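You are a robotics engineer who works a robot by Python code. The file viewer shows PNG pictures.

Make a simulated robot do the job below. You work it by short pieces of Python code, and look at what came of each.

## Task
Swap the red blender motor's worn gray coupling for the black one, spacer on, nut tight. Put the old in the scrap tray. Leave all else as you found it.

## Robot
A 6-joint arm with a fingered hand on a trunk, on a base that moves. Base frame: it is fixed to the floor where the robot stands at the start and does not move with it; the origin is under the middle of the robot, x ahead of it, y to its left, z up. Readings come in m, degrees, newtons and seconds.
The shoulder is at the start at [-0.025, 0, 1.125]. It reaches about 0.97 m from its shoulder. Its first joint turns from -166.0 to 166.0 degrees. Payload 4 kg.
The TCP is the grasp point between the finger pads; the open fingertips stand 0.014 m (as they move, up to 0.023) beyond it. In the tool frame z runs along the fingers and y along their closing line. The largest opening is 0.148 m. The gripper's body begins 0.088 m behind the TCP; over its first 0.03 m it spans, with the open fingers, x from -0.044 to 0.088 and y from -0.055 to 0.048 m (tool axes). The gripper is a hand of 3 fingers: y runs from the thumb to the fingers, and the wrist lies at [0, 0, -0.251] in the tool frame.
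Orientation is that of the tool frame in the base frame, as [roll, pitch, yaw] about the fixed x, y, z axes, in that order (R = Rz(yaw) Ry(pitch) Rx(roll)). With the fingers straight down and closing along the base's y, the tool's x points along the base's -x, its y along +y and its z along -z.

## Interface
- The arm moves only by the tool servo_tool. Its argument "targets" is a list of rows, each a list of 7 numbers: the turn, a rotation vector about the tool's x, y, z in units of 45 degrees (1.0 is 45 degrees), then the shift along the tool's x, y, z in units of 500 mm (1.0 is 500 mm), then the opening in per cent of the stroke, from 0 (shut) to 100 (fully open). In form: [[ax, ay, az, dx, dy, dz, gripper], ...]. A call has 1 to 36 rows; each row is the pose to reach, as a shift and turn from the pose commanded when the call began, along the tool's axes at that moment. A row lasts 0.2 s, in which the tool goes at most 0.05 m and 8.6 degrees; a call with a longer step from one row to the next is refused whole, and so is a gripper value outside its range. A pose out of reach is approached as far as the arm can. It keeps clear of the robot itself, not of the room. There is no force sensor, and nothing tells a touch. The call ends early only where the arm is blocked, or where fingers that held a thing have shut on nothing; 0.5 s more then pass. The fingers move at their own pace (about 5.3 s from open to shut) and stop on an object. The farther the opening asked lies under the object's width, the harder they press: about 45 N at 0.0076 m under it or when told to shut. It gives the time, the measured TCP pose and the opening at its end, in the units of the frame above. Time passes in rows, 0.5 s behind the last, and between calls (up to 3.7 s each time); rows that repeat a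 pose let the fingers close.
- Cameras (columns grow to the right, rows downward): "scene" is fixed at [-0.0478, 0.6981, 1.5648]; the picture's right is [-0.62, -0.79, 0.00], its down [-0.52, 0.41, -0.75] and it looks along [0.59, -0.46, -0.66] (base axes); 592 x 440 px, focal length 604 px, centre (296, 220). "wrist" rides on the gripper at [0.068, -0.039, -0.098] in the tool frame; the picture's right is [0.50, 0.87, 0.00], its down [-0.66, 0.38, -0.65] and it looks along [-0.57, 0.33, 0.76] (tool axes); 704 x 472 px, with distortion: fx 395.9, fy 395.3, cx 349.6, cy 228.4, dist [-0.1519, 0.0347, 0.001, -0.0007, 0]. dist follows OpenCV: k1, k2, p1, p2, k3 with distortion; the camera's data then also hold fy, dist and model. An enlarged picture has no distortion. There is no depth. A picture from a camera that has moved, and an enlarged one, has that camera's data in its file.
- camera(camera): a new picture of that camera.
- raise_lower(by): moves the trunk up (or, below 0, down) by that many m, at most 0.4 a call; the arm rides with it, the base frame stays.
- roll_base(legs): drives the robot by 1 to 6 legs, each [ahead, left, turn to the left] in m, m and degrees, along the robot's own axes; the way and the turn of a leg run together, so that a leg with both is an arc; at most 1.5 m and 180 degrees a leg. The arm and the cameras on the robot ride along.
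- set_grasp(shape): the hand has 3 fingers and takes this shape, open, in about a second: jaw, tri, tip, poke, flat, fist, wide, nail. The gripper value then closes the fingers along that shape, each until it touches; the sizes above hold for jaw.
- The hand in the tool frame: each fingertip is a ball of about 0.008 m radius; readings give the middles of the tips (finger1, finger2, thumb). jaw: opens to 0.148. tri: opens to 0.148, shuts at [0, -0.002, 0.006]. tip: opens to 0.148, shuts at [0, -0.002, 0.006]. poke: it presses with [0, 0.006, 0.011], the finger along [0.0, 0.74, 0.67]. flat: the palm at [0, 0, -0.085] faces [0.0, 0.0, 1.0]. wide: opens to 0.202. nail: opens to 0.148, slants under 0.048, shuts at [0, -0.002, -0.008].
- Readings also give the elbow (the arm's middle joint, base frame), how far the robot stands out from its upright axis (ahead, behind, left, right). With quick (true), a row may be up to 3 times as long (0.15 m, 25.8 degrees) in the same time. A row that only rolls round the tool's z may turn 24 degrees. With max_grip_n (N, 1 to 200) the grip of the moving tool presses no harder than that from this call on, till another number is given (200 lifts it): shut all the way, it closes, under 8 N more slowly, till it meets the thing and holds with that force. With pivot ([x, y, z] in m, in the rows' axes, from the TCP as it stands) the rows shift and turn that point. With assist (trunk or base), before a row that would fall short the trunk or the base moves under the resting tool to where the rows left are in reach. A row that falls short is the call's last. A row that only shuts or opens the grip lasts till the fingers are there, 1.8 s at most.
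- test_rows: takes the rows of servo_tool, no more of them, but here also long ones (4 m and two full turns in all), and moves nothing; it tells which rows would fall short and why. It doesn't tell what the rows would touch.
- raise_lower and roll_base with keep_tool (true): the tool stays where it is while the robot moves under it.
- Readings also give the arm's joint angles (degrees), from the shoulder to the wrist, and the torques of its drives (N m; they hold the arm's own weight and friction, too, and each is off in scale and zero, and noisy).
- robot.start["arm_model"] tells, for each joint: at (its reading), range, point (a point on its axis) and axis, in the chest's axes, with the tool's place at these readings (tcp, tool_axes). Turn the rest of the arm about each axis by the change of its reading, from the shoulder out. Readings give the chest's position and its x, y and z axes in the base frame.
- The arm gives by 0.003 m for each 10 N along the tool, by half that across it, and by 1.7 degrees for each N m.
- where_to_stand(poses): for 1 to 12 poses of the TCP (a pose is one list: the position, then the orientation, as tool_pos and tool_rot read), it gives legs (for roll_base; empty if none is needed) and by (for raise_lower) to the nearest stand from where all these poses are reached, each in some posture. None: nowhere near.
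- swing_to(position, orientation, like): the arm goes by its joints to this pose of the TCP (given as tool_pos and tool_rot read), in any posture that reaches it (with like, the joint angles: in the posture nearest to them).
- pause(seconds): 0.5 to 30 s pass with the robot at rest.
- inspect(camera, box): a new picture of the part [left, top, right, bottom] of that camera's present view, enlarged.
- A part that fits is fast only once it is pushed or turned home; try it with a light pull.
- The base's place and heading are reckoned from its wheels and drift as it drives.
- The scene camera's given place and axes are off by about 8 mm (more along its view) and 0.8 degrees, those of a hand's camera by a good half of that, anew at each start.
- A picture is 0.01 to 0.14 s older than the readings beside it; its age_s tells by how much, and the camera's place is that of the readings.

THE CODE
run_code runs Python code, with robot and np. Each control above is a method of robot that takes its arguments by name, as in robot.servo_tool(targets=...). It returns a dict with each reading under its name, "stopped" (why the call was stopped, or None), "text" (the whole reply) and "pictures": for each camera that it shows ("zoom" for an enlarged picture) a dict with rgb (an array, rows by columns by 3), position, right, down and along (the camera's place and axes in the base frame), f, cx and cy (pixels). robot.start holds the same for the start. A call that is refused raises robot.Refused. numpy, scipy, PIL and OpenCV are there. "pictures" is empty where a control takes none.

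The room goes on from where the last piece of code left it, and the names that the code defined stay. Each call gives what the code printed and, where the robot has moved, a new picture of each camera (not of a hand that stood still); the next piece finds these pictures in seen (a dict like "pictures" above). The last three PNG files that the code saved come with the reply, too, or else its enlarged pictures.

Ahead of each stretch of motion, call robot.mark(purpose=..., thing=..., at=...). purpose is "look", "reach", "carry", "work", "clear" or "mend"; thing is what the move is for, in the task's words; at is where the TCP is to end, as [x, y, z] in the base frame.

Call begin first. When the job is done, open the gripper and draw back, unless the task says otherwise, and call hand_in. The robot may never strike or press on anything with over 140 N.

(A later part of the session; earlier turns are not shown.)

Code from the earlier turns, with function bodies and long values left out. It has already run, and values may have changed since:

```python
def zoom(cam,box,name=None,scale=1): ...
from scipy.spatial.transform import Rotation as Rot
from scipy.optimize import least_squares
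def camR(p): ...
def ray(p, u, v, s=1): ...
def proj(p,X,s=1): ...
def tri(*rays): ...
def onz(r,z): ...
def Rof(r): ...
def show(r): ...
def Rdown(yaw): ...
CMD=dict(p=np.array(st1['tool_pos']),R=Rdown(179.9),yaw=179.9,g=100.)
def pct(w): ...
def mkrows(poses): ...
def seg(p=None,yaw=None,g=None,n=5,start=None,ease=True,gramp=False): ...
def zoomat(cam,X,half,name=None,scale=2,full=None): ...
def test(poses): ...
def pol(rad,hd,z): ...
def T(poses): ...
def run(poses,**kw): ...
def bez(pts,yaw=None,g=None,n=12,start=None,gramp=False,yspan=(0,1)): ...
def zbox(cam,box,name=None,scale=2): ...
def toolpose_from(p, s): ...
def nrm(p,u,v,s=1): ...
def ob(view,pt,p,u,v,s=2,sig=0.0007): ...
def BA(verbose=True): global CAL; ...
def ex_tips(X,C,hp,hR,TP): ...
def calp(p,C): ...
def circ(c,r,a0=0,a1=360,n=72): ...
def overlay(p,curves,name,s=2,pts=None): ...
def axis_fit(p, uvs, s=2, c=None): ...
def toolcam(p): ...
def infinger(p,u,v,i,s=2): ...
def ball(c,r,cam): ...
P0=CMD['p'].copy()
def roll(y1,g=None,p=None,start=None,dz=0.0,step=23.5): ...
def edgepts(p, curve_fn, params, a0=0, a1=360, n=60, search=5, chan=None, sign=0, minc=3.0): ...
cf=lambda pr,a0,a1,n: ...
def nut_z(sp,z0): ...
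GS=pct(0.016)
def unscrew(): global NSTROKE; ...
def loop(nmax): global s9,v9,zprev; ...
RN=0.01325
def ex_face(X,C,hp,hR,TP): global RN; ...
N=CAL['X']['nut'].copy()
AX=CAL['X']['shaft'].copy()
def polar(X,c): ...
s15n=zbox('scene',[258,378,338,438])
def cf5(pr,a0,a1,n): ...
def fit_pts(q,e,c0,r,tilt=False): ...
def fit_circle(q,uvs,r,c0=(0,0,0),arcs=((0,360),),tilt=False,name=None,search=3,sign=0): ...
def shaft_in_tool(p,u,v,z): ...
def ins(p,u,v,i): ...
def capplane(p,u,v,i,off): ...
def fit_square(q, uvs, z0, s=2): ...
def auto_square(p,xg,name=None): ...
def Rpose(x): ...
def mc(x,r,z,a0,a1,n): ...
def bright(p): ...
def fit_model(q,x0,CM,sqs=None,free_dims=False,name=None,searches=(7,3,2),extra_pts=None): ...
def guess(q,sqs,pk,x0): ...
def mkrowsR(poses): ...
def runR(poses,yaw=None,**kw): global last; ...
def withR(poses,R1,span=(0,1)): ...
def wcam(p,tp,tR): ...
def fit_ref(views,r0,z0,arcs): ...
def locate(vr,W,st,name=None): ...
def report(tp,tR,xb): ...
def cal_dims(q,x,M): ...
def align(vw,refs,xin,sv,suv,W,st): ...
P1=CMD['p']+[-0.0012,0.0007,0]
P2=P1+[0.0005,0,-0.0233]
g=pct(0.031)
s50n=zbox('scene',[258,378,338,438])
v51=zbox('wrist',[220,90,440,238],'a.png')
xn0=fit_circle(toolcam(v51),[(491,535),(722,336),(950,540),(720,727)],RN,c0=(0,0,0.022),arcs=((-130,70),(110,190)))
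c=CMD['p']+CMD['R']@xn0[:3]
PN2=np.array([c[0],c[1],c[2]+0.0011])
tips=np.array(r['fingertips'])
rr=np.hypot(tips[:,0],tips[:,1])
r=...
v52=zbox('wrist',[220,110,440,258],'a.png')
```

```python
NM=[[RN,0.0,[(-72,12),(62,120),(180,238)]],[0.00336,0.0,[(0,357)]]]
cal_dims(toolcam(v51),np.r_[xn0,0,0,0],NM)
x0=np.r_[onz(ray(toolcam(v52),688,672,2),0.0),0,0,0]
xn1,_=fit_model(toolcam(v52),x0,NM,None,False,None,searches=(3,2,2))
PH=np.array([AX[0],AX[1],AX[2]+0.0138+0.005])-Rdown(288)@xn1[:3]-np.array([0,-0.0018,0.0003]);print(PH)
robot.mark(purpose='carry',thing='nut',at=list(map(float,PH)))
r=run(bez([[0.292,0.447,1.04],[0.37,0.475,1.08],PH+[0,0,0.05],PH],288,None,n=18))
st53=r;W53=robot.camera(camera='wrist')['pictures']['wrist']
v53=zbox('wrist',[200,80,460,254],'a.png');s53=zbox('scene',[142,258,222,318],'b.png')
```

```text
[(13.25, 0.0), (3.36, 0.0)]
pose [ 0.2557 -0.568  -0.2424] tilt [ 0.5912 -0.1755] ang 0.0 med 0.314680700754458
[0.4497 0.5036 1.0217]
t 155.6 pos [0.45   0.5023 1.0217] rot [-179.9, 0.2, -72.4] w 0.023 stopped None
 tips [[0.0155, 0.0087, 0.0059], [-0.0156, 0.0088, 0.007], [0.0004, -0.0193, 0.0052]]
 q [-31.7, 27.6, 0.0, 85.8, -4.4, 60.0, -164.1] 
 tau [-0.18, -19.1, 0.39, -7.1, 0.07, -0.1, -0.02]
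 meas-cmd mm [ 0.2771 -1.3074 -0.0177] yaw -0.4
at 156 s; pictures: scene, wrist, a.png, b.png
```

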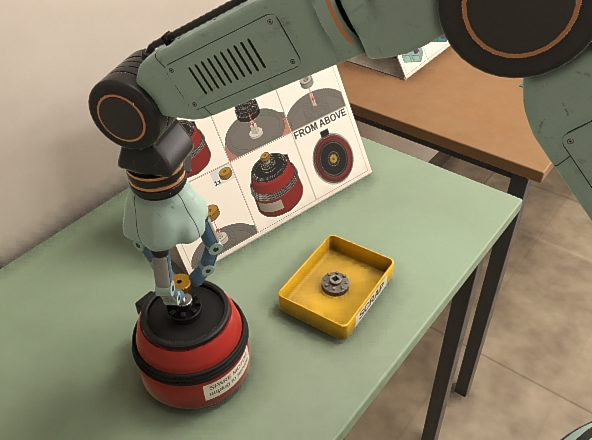

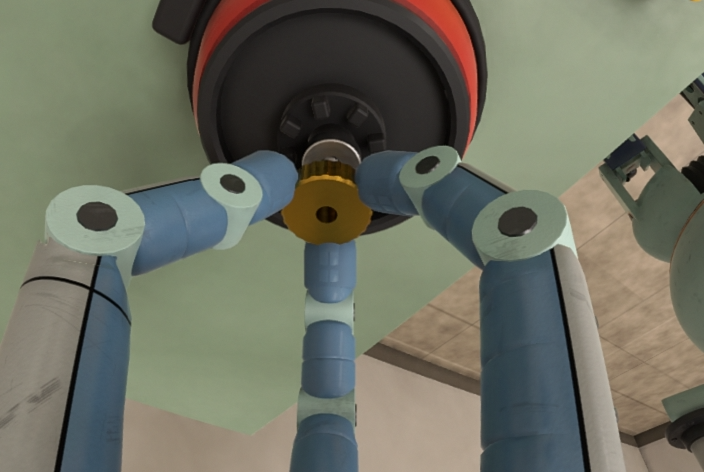

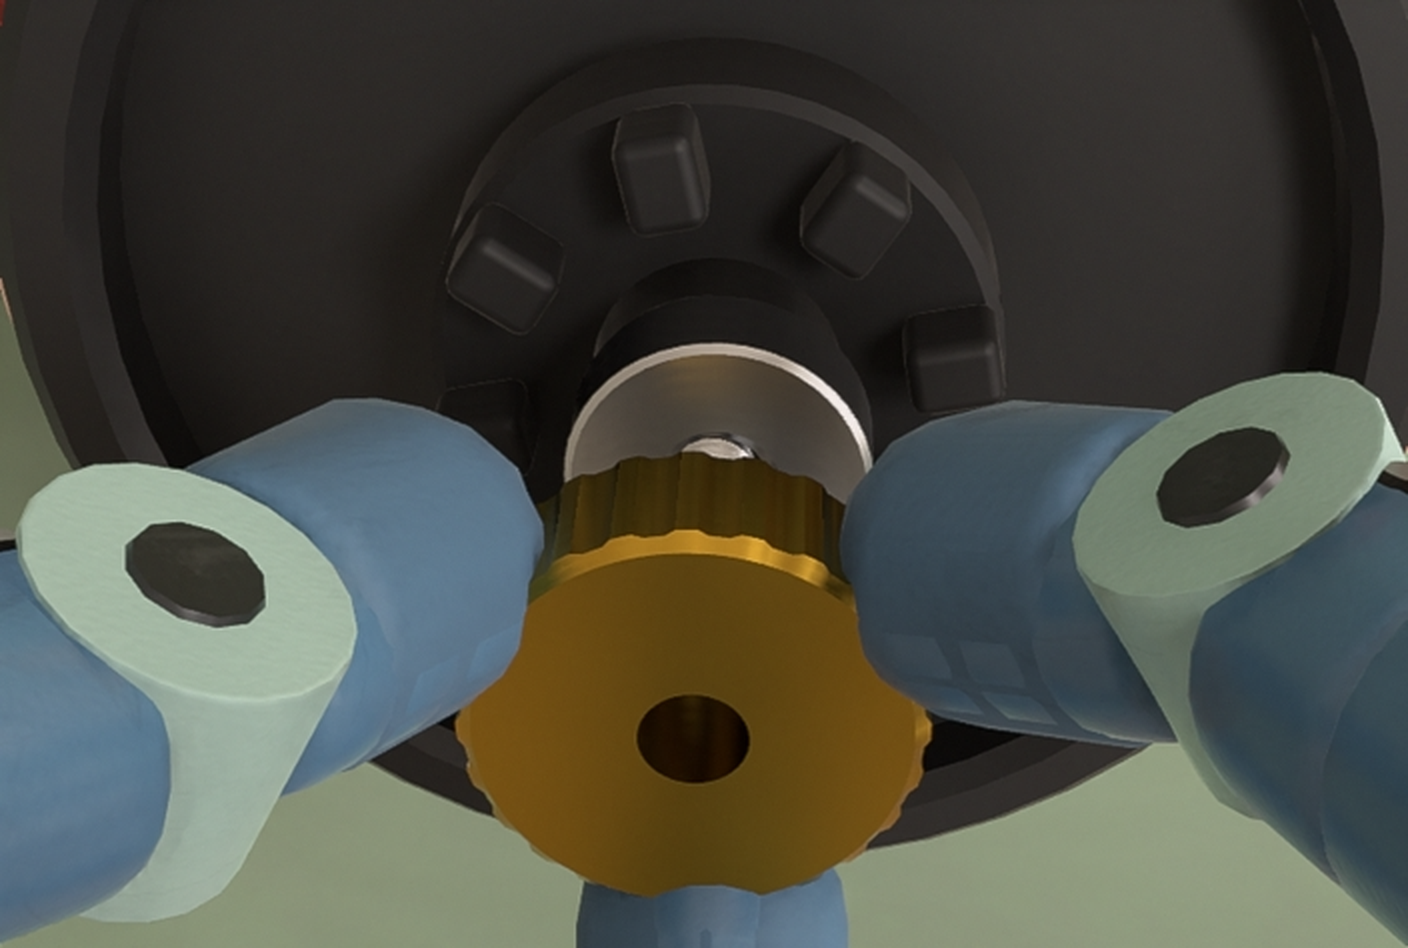

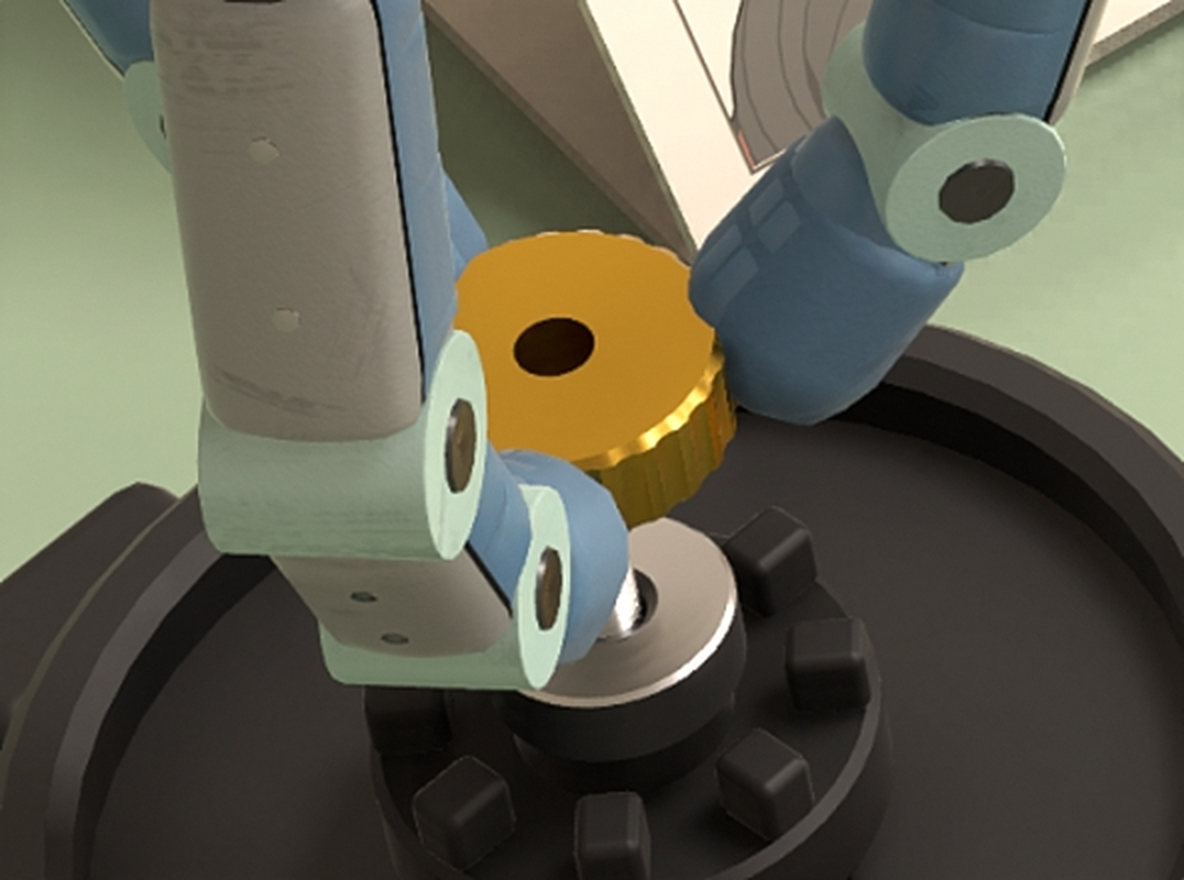

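```python
print(CMD)
print(AX,N,P0,xn1)
print(onz(ray(calp(s53,CAL['C']['scene']),554,347,2),1.0222))
print({k:v for k,v in st53.items() if k not in('pictures','text')})
```

```text
{'p': array([0.4497, 0.5036, 1.0217]), 'R': array([[ 0.309 , -0.9511, -0.    ],
       [-0.9511, -0.309 , -0.    ],
       [ 0.    ,  0.    , -1.    ]]), 'yaw': np.float64(288.0), 'g': 10.81081081081081}
[0.4503 0.5017 1.0035] [0.4504 0.5018 1.0053] [0.4498 0.503  1.0052] [ 0.0003 -0.0006 -0.0002  0.0103 -0.0031  0.    ]
[0.4507 0.5011 1.0222]
{'stopped': None, 'time': 155.6, 'tool_pos': [0.45, 0.5023, 1.0217], 'tool_rot': [-179.9, 0.2, -72.4], 'grip_width': 0.023, 'shape': 'jaw', 'fingertips': [[0.0155, 0.0087, 0.0059], [-0.0156, 0.0088, 0.007], [0.0004, -0.0193, 0.0052]], 'joint angles': [-31.7, 27.6, 0.0, 85.8, -4.4, 60.0, -164.1], 'joint torques': [-0.18, -19.1, 0.39, -7.1, 0.07, -0.1, -0.02], 'elbow': [0.1842, 0.3263, 1.4112], "joints allow a turn about the tool's z of": [330.0, 0.0], 'trunk travel left (down, up)': [-0.274, 0.043], 'robot x, y, heading': [-0.0095, 0.2191, -0.2], 'stands out': [0.541, 0.278, 0.339, 0.26], 'chest position': [-0.0641, 0.2178, 1.1291], 'chest axes': [[0.9911, -0.0017, -0.1331], [0.0017, 1.0, 0.0], [0.1331, -0.0003, 0.9911]]}
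at 156 s; pictures: none, as the robot has not moved
```

```python
v54=zbox('wrist',[200,80,460,254],'a.png')
s54=zbox('scene',[142,258,222,318],'b.png')
```

```text
at 156 s; pictures: a.png, b.png
```

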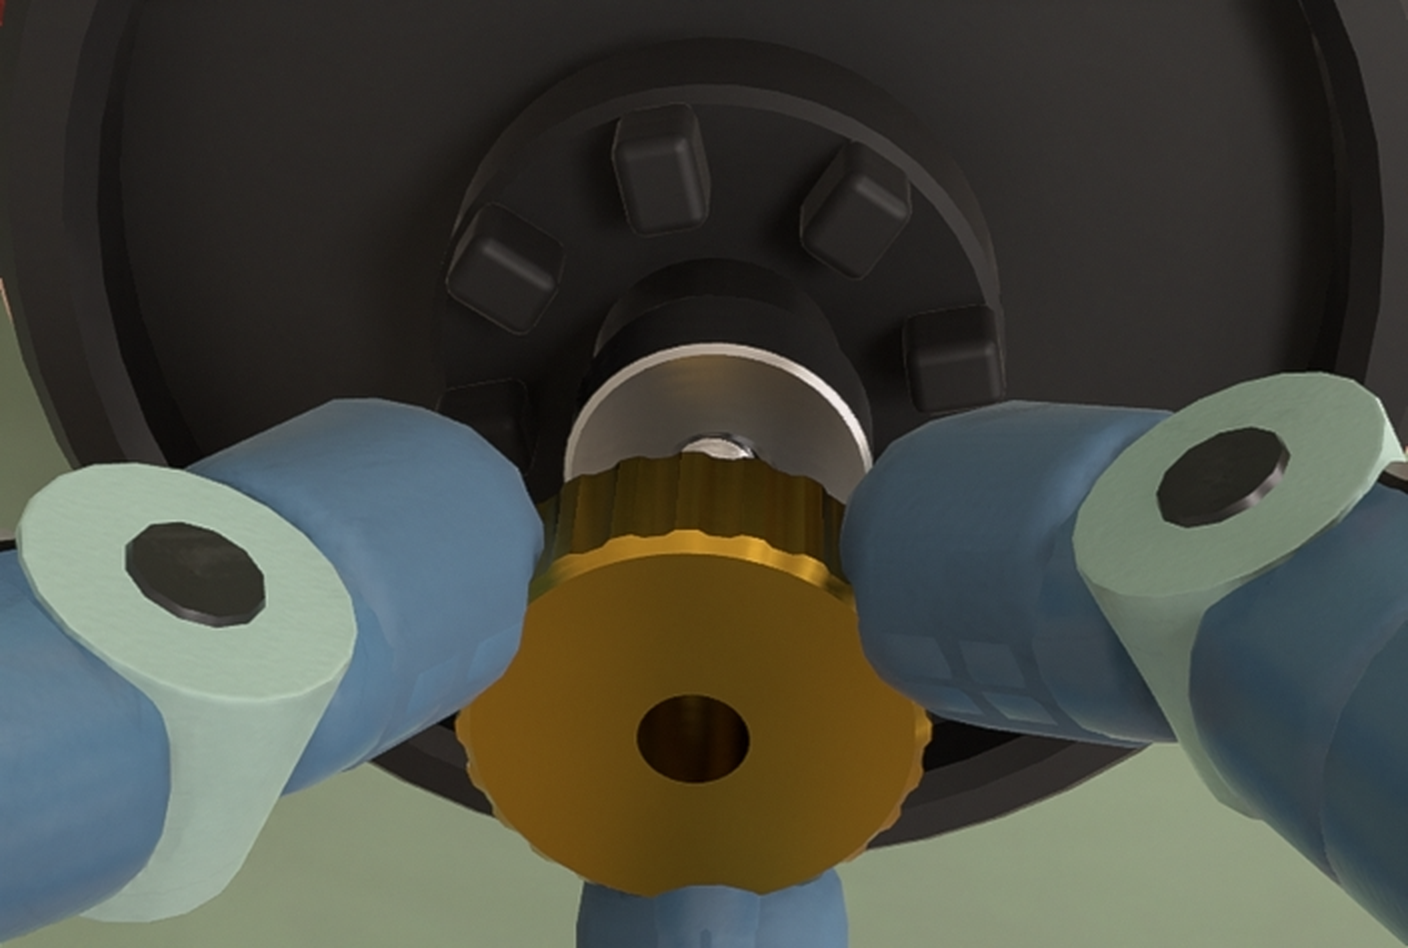

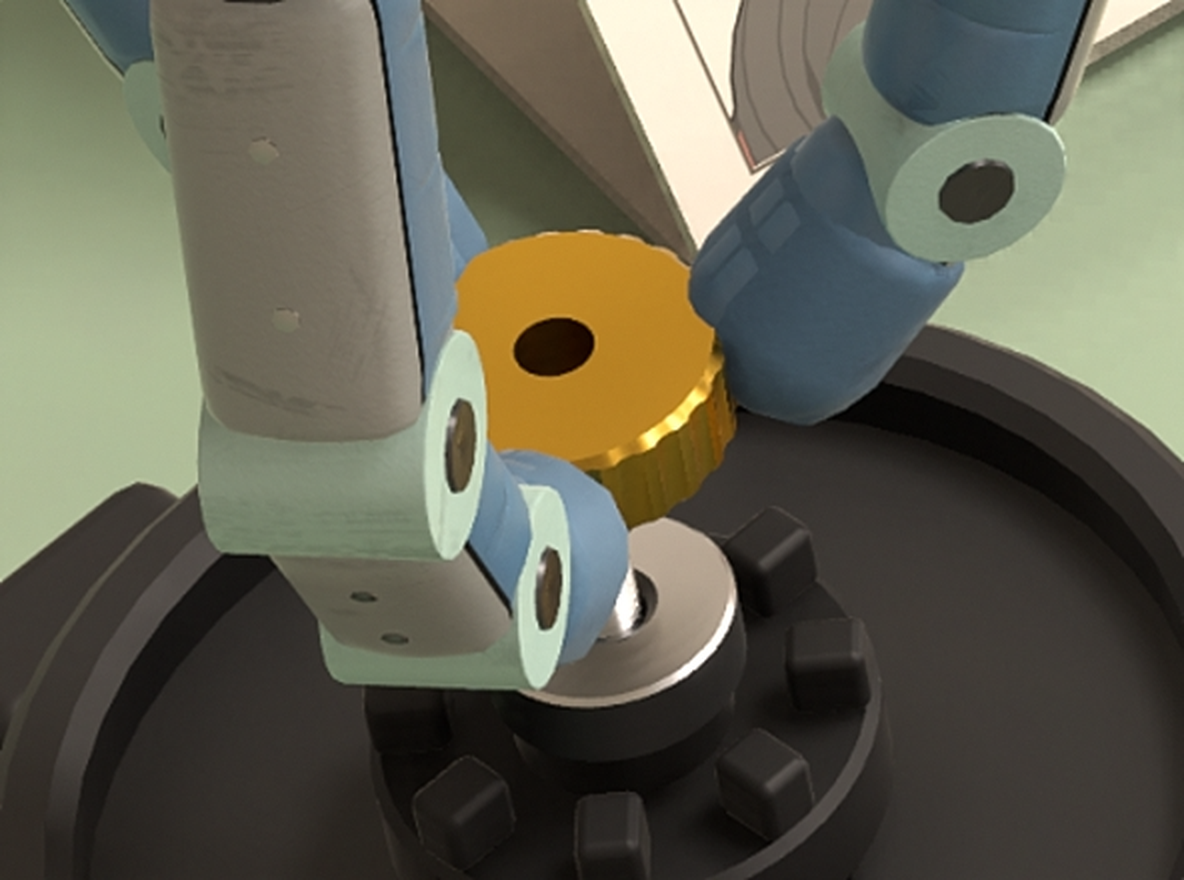

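```python
tp,tR=toolpose_from(W53,st53);print(tp,(tp-CMD['p'])*1e3)
np.set_printoptions(precision=5)
for t in (tp,CMD['p']+[0,-0.0016,0.0004]):
    q=wcam(v54,t,tR)
    print('tool',t,'nut top',t+tR@xn1[:3])
    c=cf([AX[0],AX[1],0.9905,0.003],0,360,72); uv=proj(q,c,2); print(' shaft base centre',proj(q,np.r_[AX[:2],0.9905],2),'top of arc',uv[np.argmin(uv[:,1])])
    print(' nut hole',proj(q,t+tR@xn1[:3],2), 'scene',proj(calp(s54,CAL['C']['scene']),t+tR@xn1[:3],2))
print(AX,N,xn1)
```

```text
[0.4501 0.5007 1.0212] [ 0.3936 -2.8824 -0.5675]
tool [0.45012 0.50072 1.02115] nut top [0.45074 0.50065 1.02139]
 shaft base centre [[708.55779 478.49116]] top of arc [705.80848 441.67595]
 nut hole [[693.16167 737.37478]] scene [[559.80434 350.88287]]
tool [0.44972 0.50201 1.02212] nut top [0.45034 0.50193 1.02236]
 shaft base centre [[718.20703 457.37404]] top of arc [715.58727 420.26927]
 nut hole [[693.16167 737.37478]] scene [[547.10579 352.76237]]
[0.45034 0.50174 1.00346] [0.45035 0.50175 1.00531] [ 0.00026 -0.00057 -0.00024  0.01032 -0.00306  0.     ]
at 156 s; pictures: none, as the robot has not moved
```

```python
v55=zbox('wrist',[275,125,392,203],'a.png')
q=wcam(v55,CMD['p']+[0,-0.0016,0.0004],tR)
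overlay(q,[cf([AX[0],AX[1],0.9915,0.003],0,360,72),cf([AX[0],AX[1],0.9915,0.011],0,360,72)],'b.png')
qs=calp(s54,CAL['C']['scene'])
overlay(qs,[cf([AX[0],AX[1],0.9915,0.003],0,360,72),cf([AX[0],AX[1],0.9915,0.011],0,360,72),cf([AX[0],AX[1],1.0222,0.00336],0,360,72)],'c.png')
```

```text
at 156 s; pictures: a.png, b.png, c.png
```

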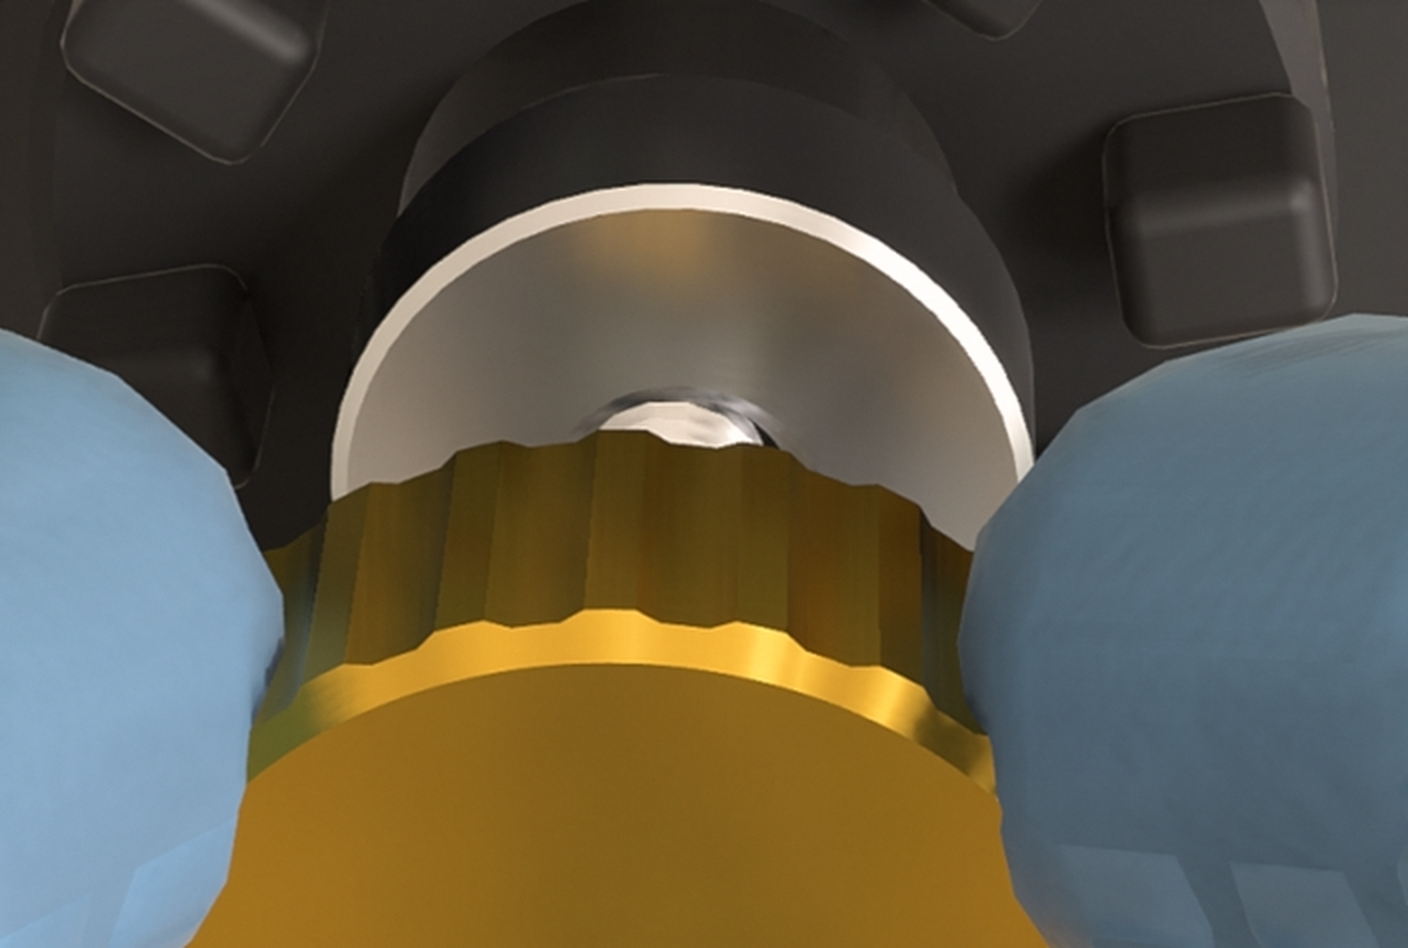

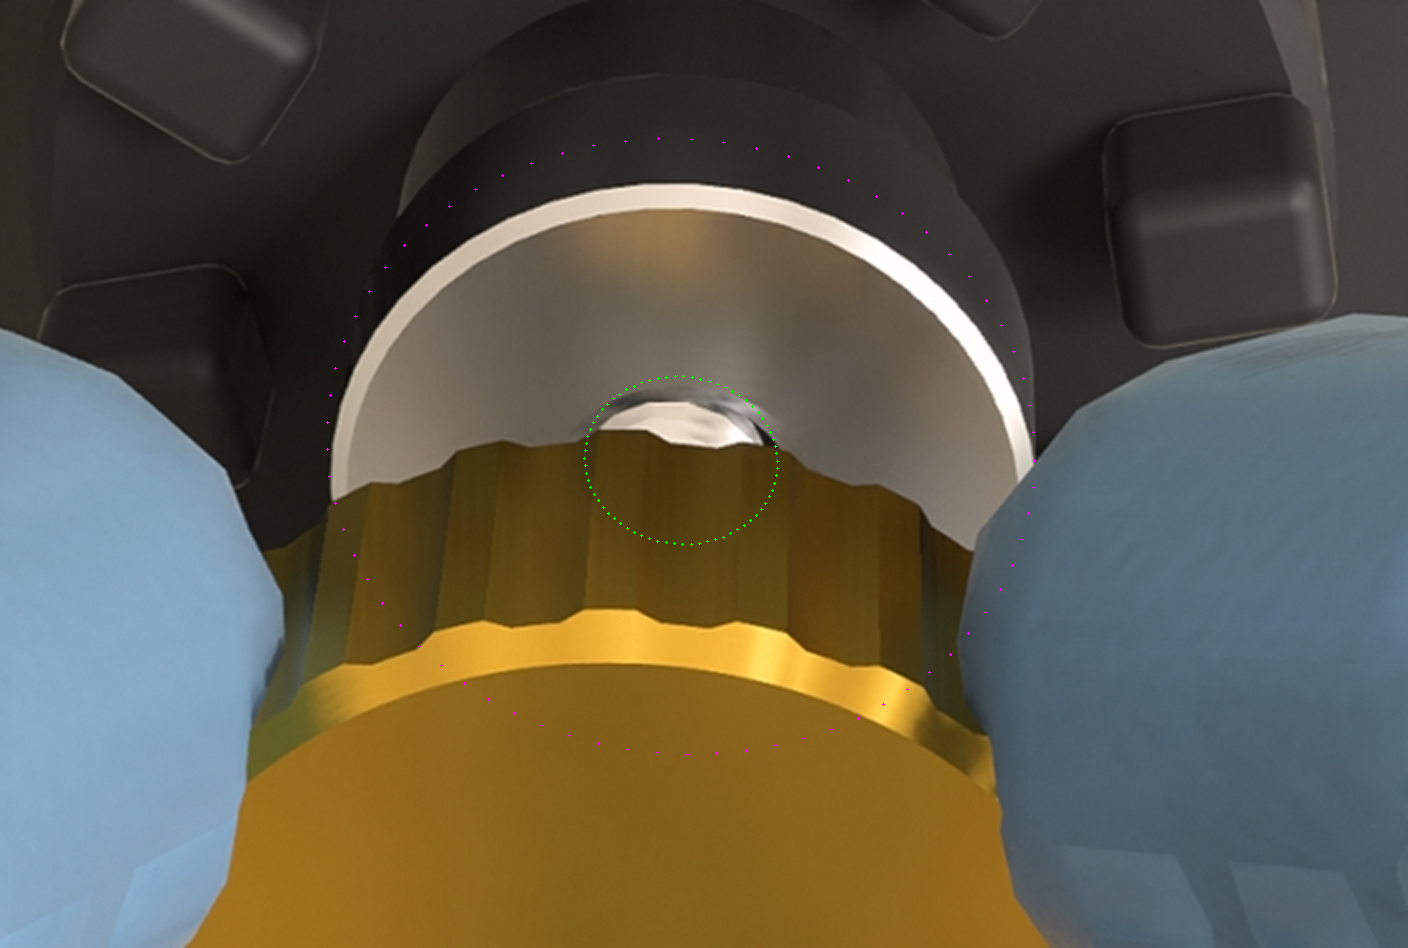

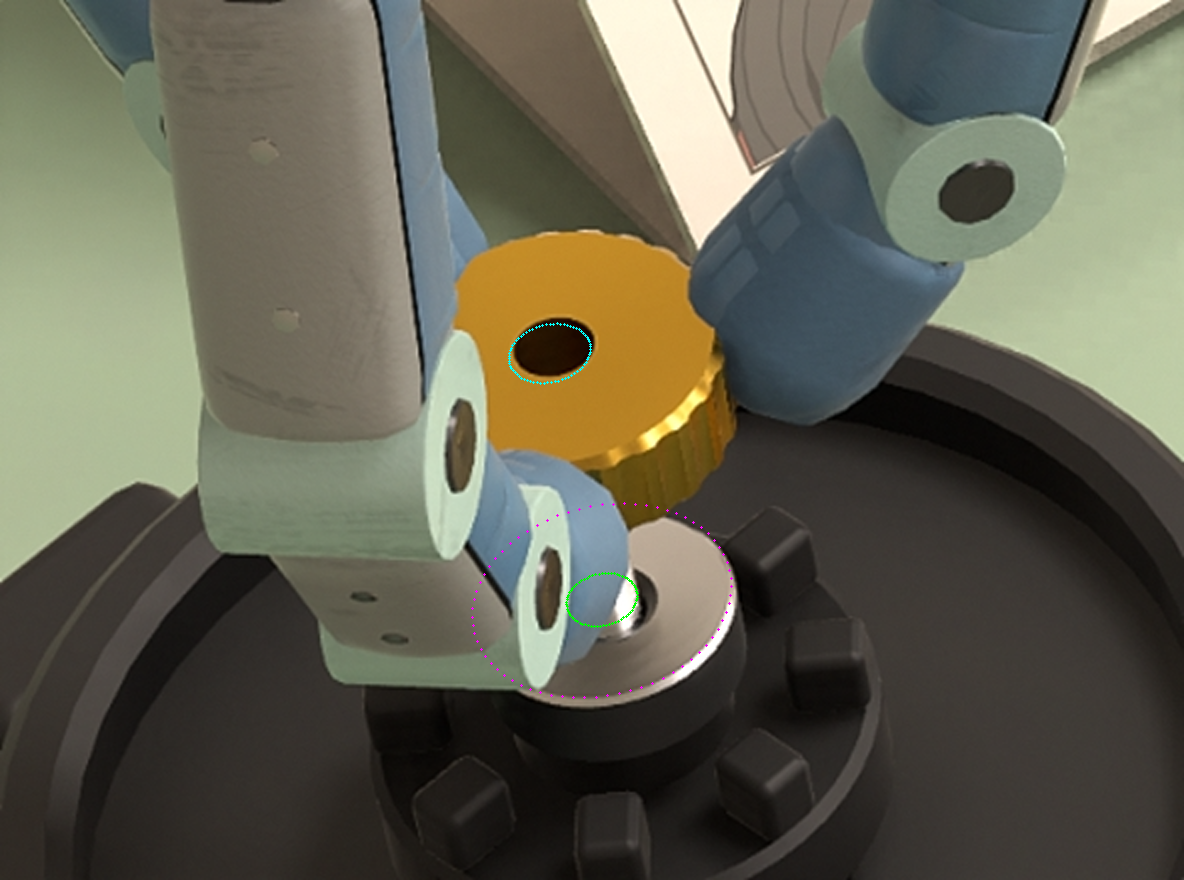

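```python
qs=calp(s54,CAL['C']['scene'])
# wrist: inner edge of the bright chamfer and outer edge
win=[(348,490),(365,400),(440,290),(560,225),(680,209),(800,228),(920,300),(990,400),(1013,470)]
wout=[(331,490),(350,390),(430,275),(555,202),(680,183),(810,205),(930,278),(1010,385),(1032,455)]
sout=[(738,600),(725,555),(695,528),(668,518),(725,650),(690,682),(640,703),(590,708),(545,702)]
dirc=xn1[:3]-CAL['hp'];dirc/=np.linalg.norm(dirc)
def res(y):
    t=y[:3];c=y[3:6];r=y[6]
    q=wcam(v55,t,tR);o=[]
    o+=[(np.linalg.norm(onz(ray(q,u,v,2),c[2]-0.0005)[:2]-c[:2])-r)/1e-4 for u,v in wout]
    o+=[(np.linalg.norm(onz(ray(q,u,v,2),c[2])[:2]-c[:2])-r+0.0005)/1e-4 for u,v in win]
    o+=[(np.linalg.norm(onz(ray(qs,u,v,2),c[2]-0.0005)[:2]-c[:2])-r)/1e-4 for u,v in sout]
    o+=list((proj(qs,t+tR@(xn1[:3]+dirc*y[7]),2)[0]-[554,347])/0.7)+[y[7]/0.0003]
    o+=list((c[:2]-AX[:2])/0.0004)
    return o
so=least_squares(res,np.r_[tp,AX[:2],0.991,0.011,0],x_scale=1e-3);y=so.x
print(np.round(so.fun,1));print('tool',y[:3],(y[:3]-CMD['p'])*1e3,'spacer',y[3:7]);nt=y[:3]+tR@(xn1[:3]+dirc*y[7]);print('nut top',nt,'nut-spacer',(nt-y[3:6])*1e3,'nut-AX',(nt-AX)*1e3)
nax=tR@Rot.from_rotvec([xn1[3],xn1[4],0]).as_matrix()[:,2];print('axis',nax,'bottom-AX',(nt+0.0138*nax-AX)*1e3)
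print(tR)
```

```text
[ 1.  -0.2 -0.6  0.2  0.5  0.9 -0.3 -0.8 -0.8  0.1 -0.2  0.4 -0.  -0.4  0.1 -0.8 -2.4 -2.  -0.9 -0.2  1.3  1.   4.2  3.4  0.8 -2.2 -1.9  4.  -0.1
  2.  -1.  -0.7]
tool [0.45089 0.50042 1.02166] [ 1.1711  -3.19234 -0.05899] spacer [0.44994 0.50148 0.99067 0.01109]
nut top [0.45126 0.50063 1.02142] nut-spacer [ 1.32153 -0.85064 30.7535 ] nut-AX [ 0.91529 -1.11111 17.96282]
axis [ 0.00914  0.01009 -0.99991] bottom-AX [ 1.04137 -0.97182  4.1641 ]
[[ 0.30327 -0.95291  0.00023]
 [-0.9529  -0.30327  0.00405]
 [-0.00378 -0.00145 -0.99999]]
at 156 s; pictures: none, as the robot has not moved
```

```python
p=CMD['p']+[-0.0009,0.0009,-0.0035]
robot.mark(purpose='carry',thing='nut',at=list(map(float,p)))
r=run(seg(p,n=3),max_grip_n=15)
st56=r;W56=r['pictures'].get('wrist')
v56=zbox('wrist',[275,125,392,203],'a.png')
s56=zbox('scene',[142,258,222,318],'b.png')
```

```text
t 156.5 pos [0.4507 0.5021 1.0186] rot [-179.9, 0.2, -72.4] w 0.023 stopped None
 tips [[0.0155, 0.0087, 0.0059], [-0.0156, 0.0088, 0.007], [0.0004, -0.0193, 0.0052]]
 q [-31.8, 27.9, 0.0, 85.9, -4.4, 59.6, -163.9] 
 tau [-0.92, -18.66, 0.43, -7.09, 0.08, -0.09, -0.01]
 meas-cmd mm [ 1.87708 -2.40735  0.38233] yaw -0.4
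at 157 s; pictures: scene, wrist, a.png, b.png
```

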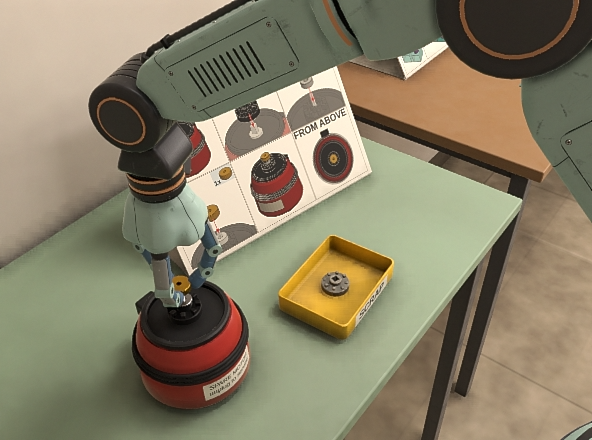

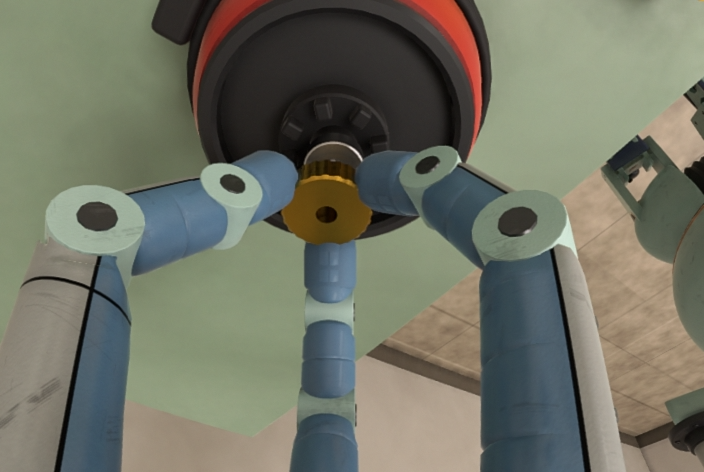

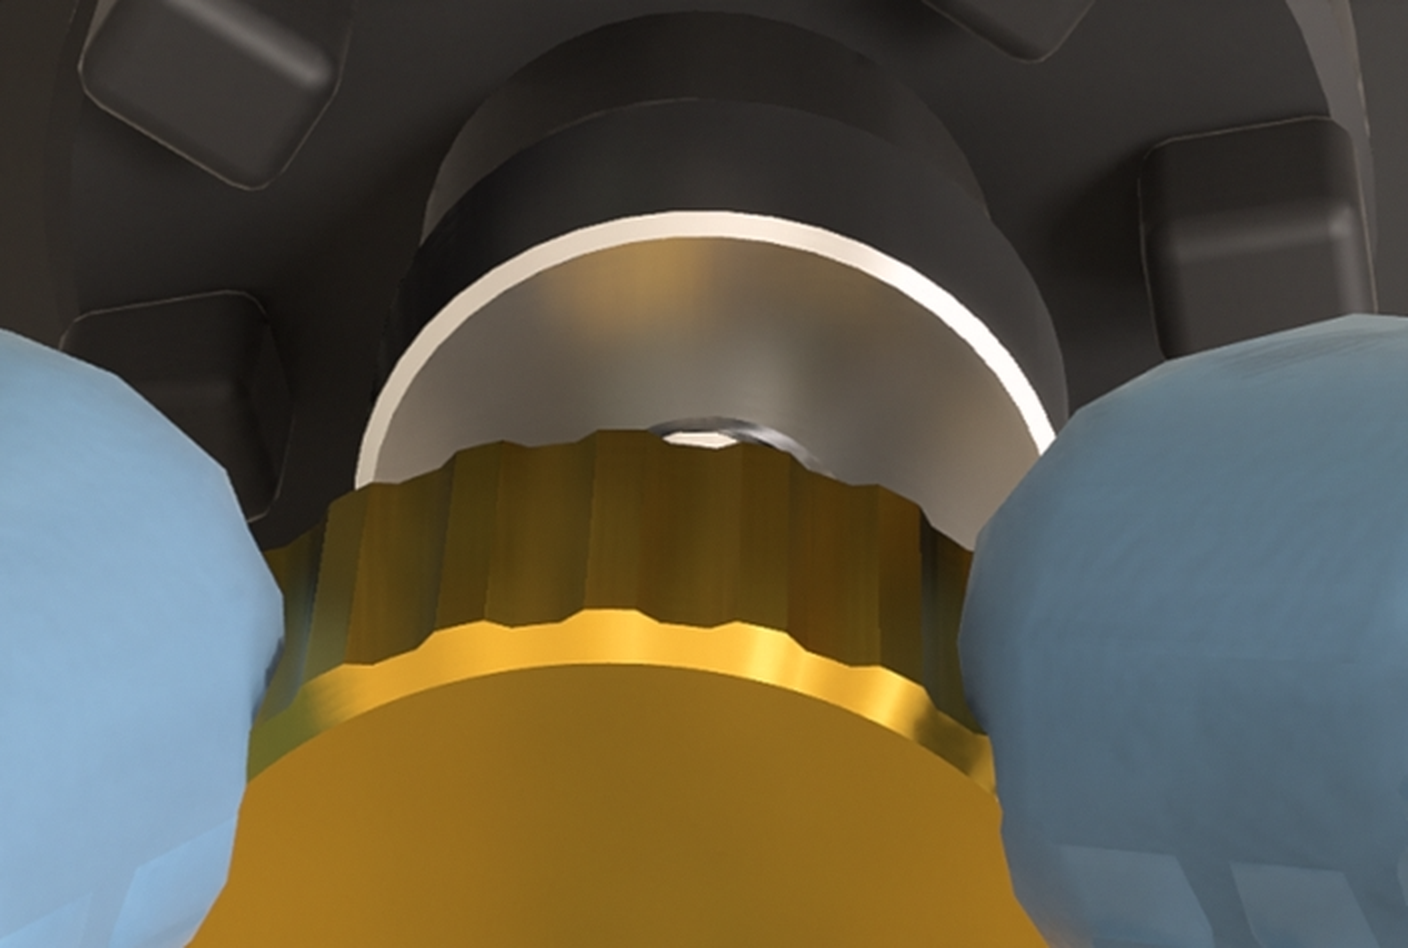

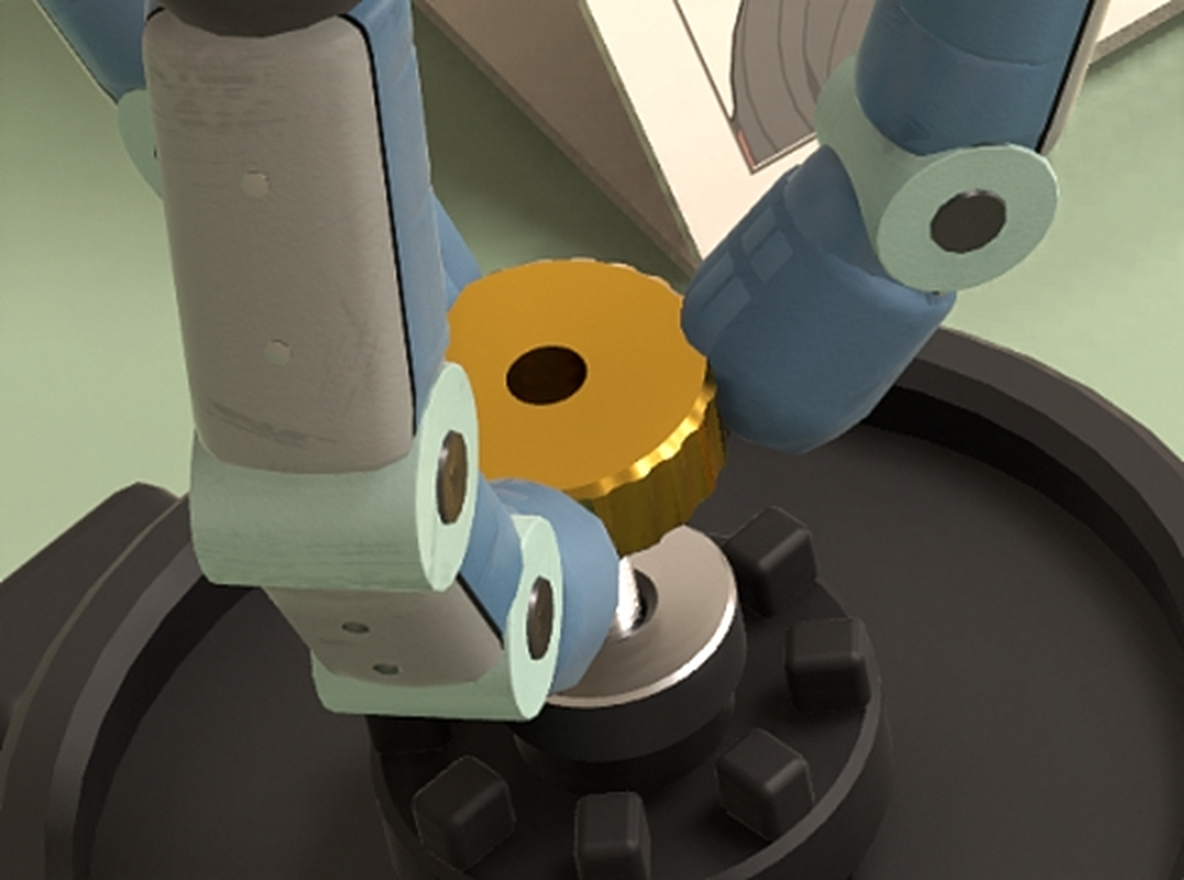

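```python
SPC=y[3:7].copy();Y7=y[7];t55=y[:3].copy()
def sp_edges(v,t,rad,z,sign,search=10):
    q=wcam(v,t,tR)
    a=np.degrees(np.arctan2(q['position'][1]-SPC[1],q['position'][0]-SPC[0]))
    return edgepts(q,cf,[SPC[0],SPC[1],z,rad],a-65,a+65,40,search=search,sign=sign,minc=10)
def loc(v,wout,suv,sv,t0):
    qs=calp(sv,CAL['C']['scene'])
    def res(t):
        q=wcam(v,t,tR);o=[(np.linalg.norm(onz(ray(q,u,w,2),SPC[2]-0.0005)[:2]-SPC[:2])-SPC[3])/1e-4 for u,w in wout]
        return o+list((proj(qs,t+tR@(xn1[:3]+dirc*Y7),2)[0]-suv)/0.7)
    so=least_squares(res,t0,x_scale=1e-3);t=so.x;nt=t+tR@(xn1[:3]+dirc*Y7)
    print(np.round(so.fun,1));print('tool',t,'-cmd',(t-CMD['p'])*1e3,'nut top-AX',(nt-AX)*1e3,'bottom-AX',(nt+0.0138*nax-AX)*1e3);return t
t56=loc(v56,[(356,480),(385,385),(460,295),(580,228),(700,210),(830,230),(950,298),(1030,392),(1053,440)],[546.5,374.5],s56,t55)
print((t56-t55)*1e3)
```

```text
[ 0.4  0.4 -0.   0.5  0.2  0.1 -1.2 -1.6 -1.3  2.6 -0. ]
tool [0.45112 0.50156 1.0189 ] -cmd [ 2.29415 -2.94469  0.68391] nut top-AX [ 1.13834  0.03654 15.20571] bottom-AX [1.26441 0.17583 1.40699]
[ 0.22304  1.14765 -2.7571 ]
at 157 s; pictures: none, as the robot has not moved
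```

```python
p=CMD['p']+[-0.0014,-0.0003,-0.0007]
robot.mark(purpose='carry',thing='nut',at=list(map(float,p)))
r=run(seg(p,n=2),max_grip_n=15)
st57=r;W57=r['pictures'].get('wrist')
v57=zbox('wrist',[275,125,392,203],'a.png')
s57=zbox('scene',[142,258,222,318],'b.png')
```

```text
t 157.2 pos [0.4486 0.5023 1.0188] rot [-179.8, 0.3, -72.4] w 0.023 stopped None
 tips [[0.0155, 0.0087, 0.0059], [-0.0156, 0.0088, 0.007], [0.0004, -0.0193, 0.0052]]
 q [-32.0, 27.7, 0.0, 86.4, -4.5, 59.3, -163.7] 
 tau [-0.83, -19.26, 0.43, -7.07, 0.06, -0.05, -0.01]
 meas-cmd mm [ 1.17708 -1.90735  1.28233] yaw -0.4
at 157 s; pictures: scene, wrist, a.png, b.png
```

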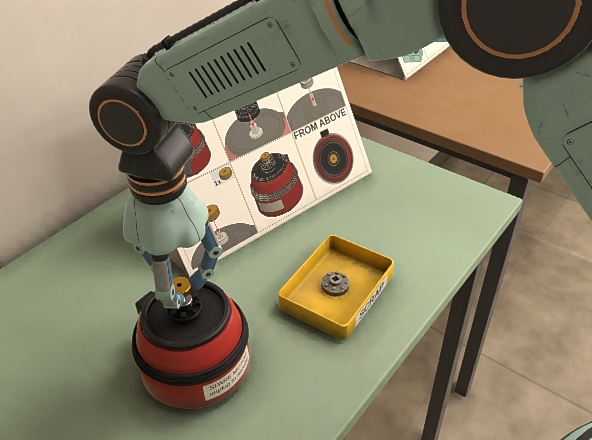

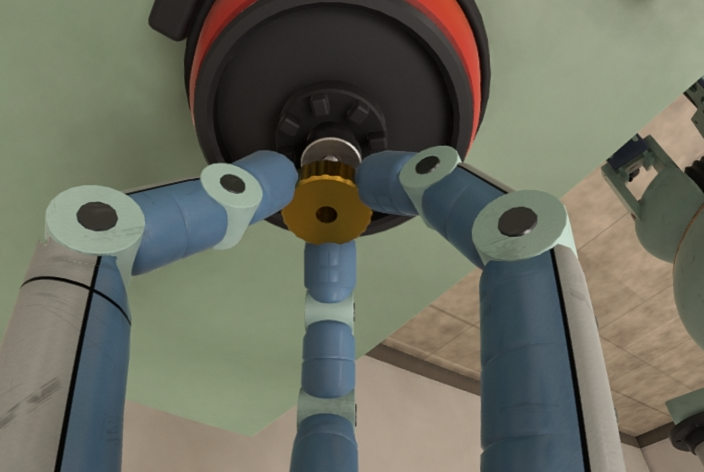

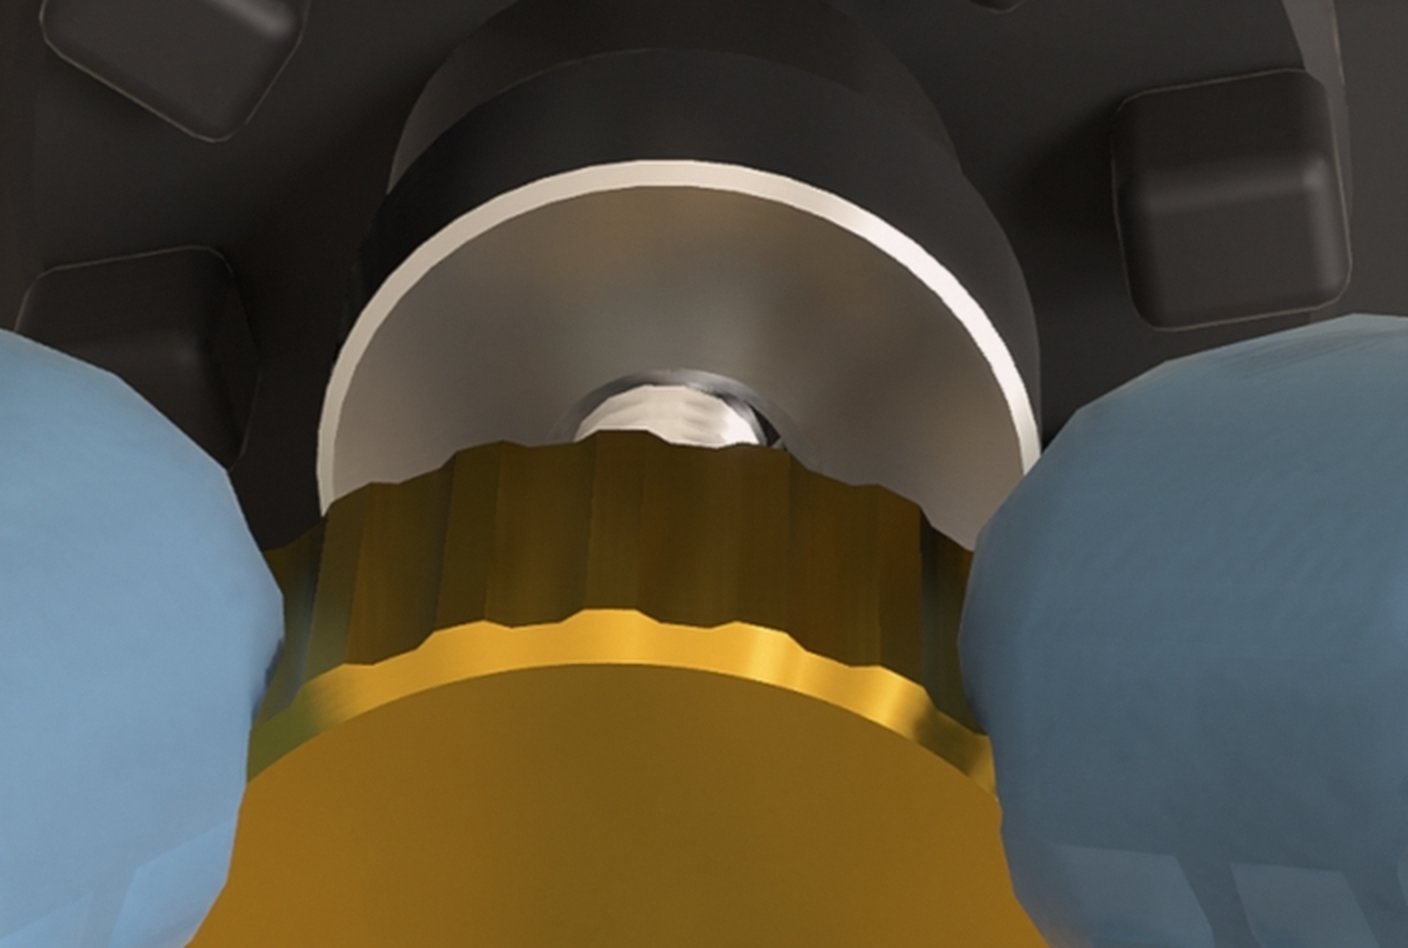

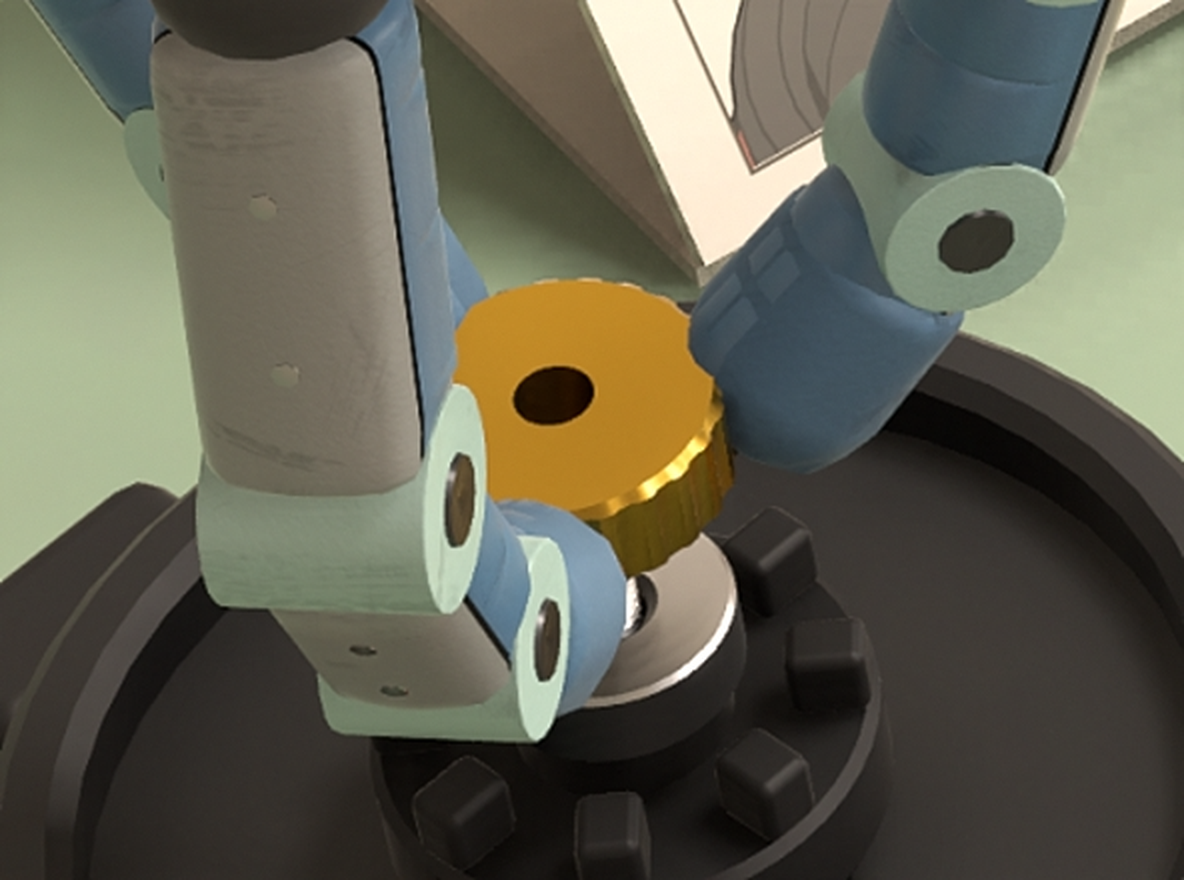

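```python
t57=loc(v57,[(317,460),(345,345),(425,247),(545,180),(668,159),(800,179),(922,246),(1005,345),(1040,450)],[553.5,395],s57,t56)
print((t57-t56)*1e3)
```

```text
[ 1.1  0.6 -0.4 -0.3  0.1  0.3 -0.3 -0.8 -0.8  1.8  0. ]
tool [0.44913 0.50218 1.01847] -cmd [ 1.70271 -2.03218  0.94946] nut top-AX [-0.8531   0.64905 14.77127] bottom-AX [-0.72703  0.78834  0.97255]
[-1.99144  0.6125  -0.43444]
at 157 s; pictures: none, as the robot has not moved
```

```python
p1=CMD['p']+[0.0006,-0.0006,-0.0008];p=p1+[0,0,-0.003]
robot.mark(purpose='carry',thing='nut',at=list(map(float,p)))
a=[(p1,288,GS)];a+=seg(p,n=3,start=a[-1],ease=False)
r=run(a,max_grip_n=15)
v58=zbox('wrist',[275,125,392,203],'a.png')
s58=zbox('scene',[142,258,222,318],'b.png')
```

```text
t 158.2 pos [0.4484 0.503  1.0151] rot [-179.9, 0.2, -72.4] w 0.023 stopped None
 tips [[0.0158, 0.0084, 0.0054], [-0.0154, 0.0095, 0.0064], [0.0004, -0.0193, 0.0052]]
 q [-31.8, 28.0, 0.0, 86.6, -4.5, 58.8, -163.8] 
 tau [-0.83, -18.54, 0.49, -6.7, 0.16, 0.02, -0.01]
 meas-cmd mm [ 0.37708 -0.60735  1.38233] yaw -0.4
at 158 s; pictures: scene, wrist, a.png, b.png
```

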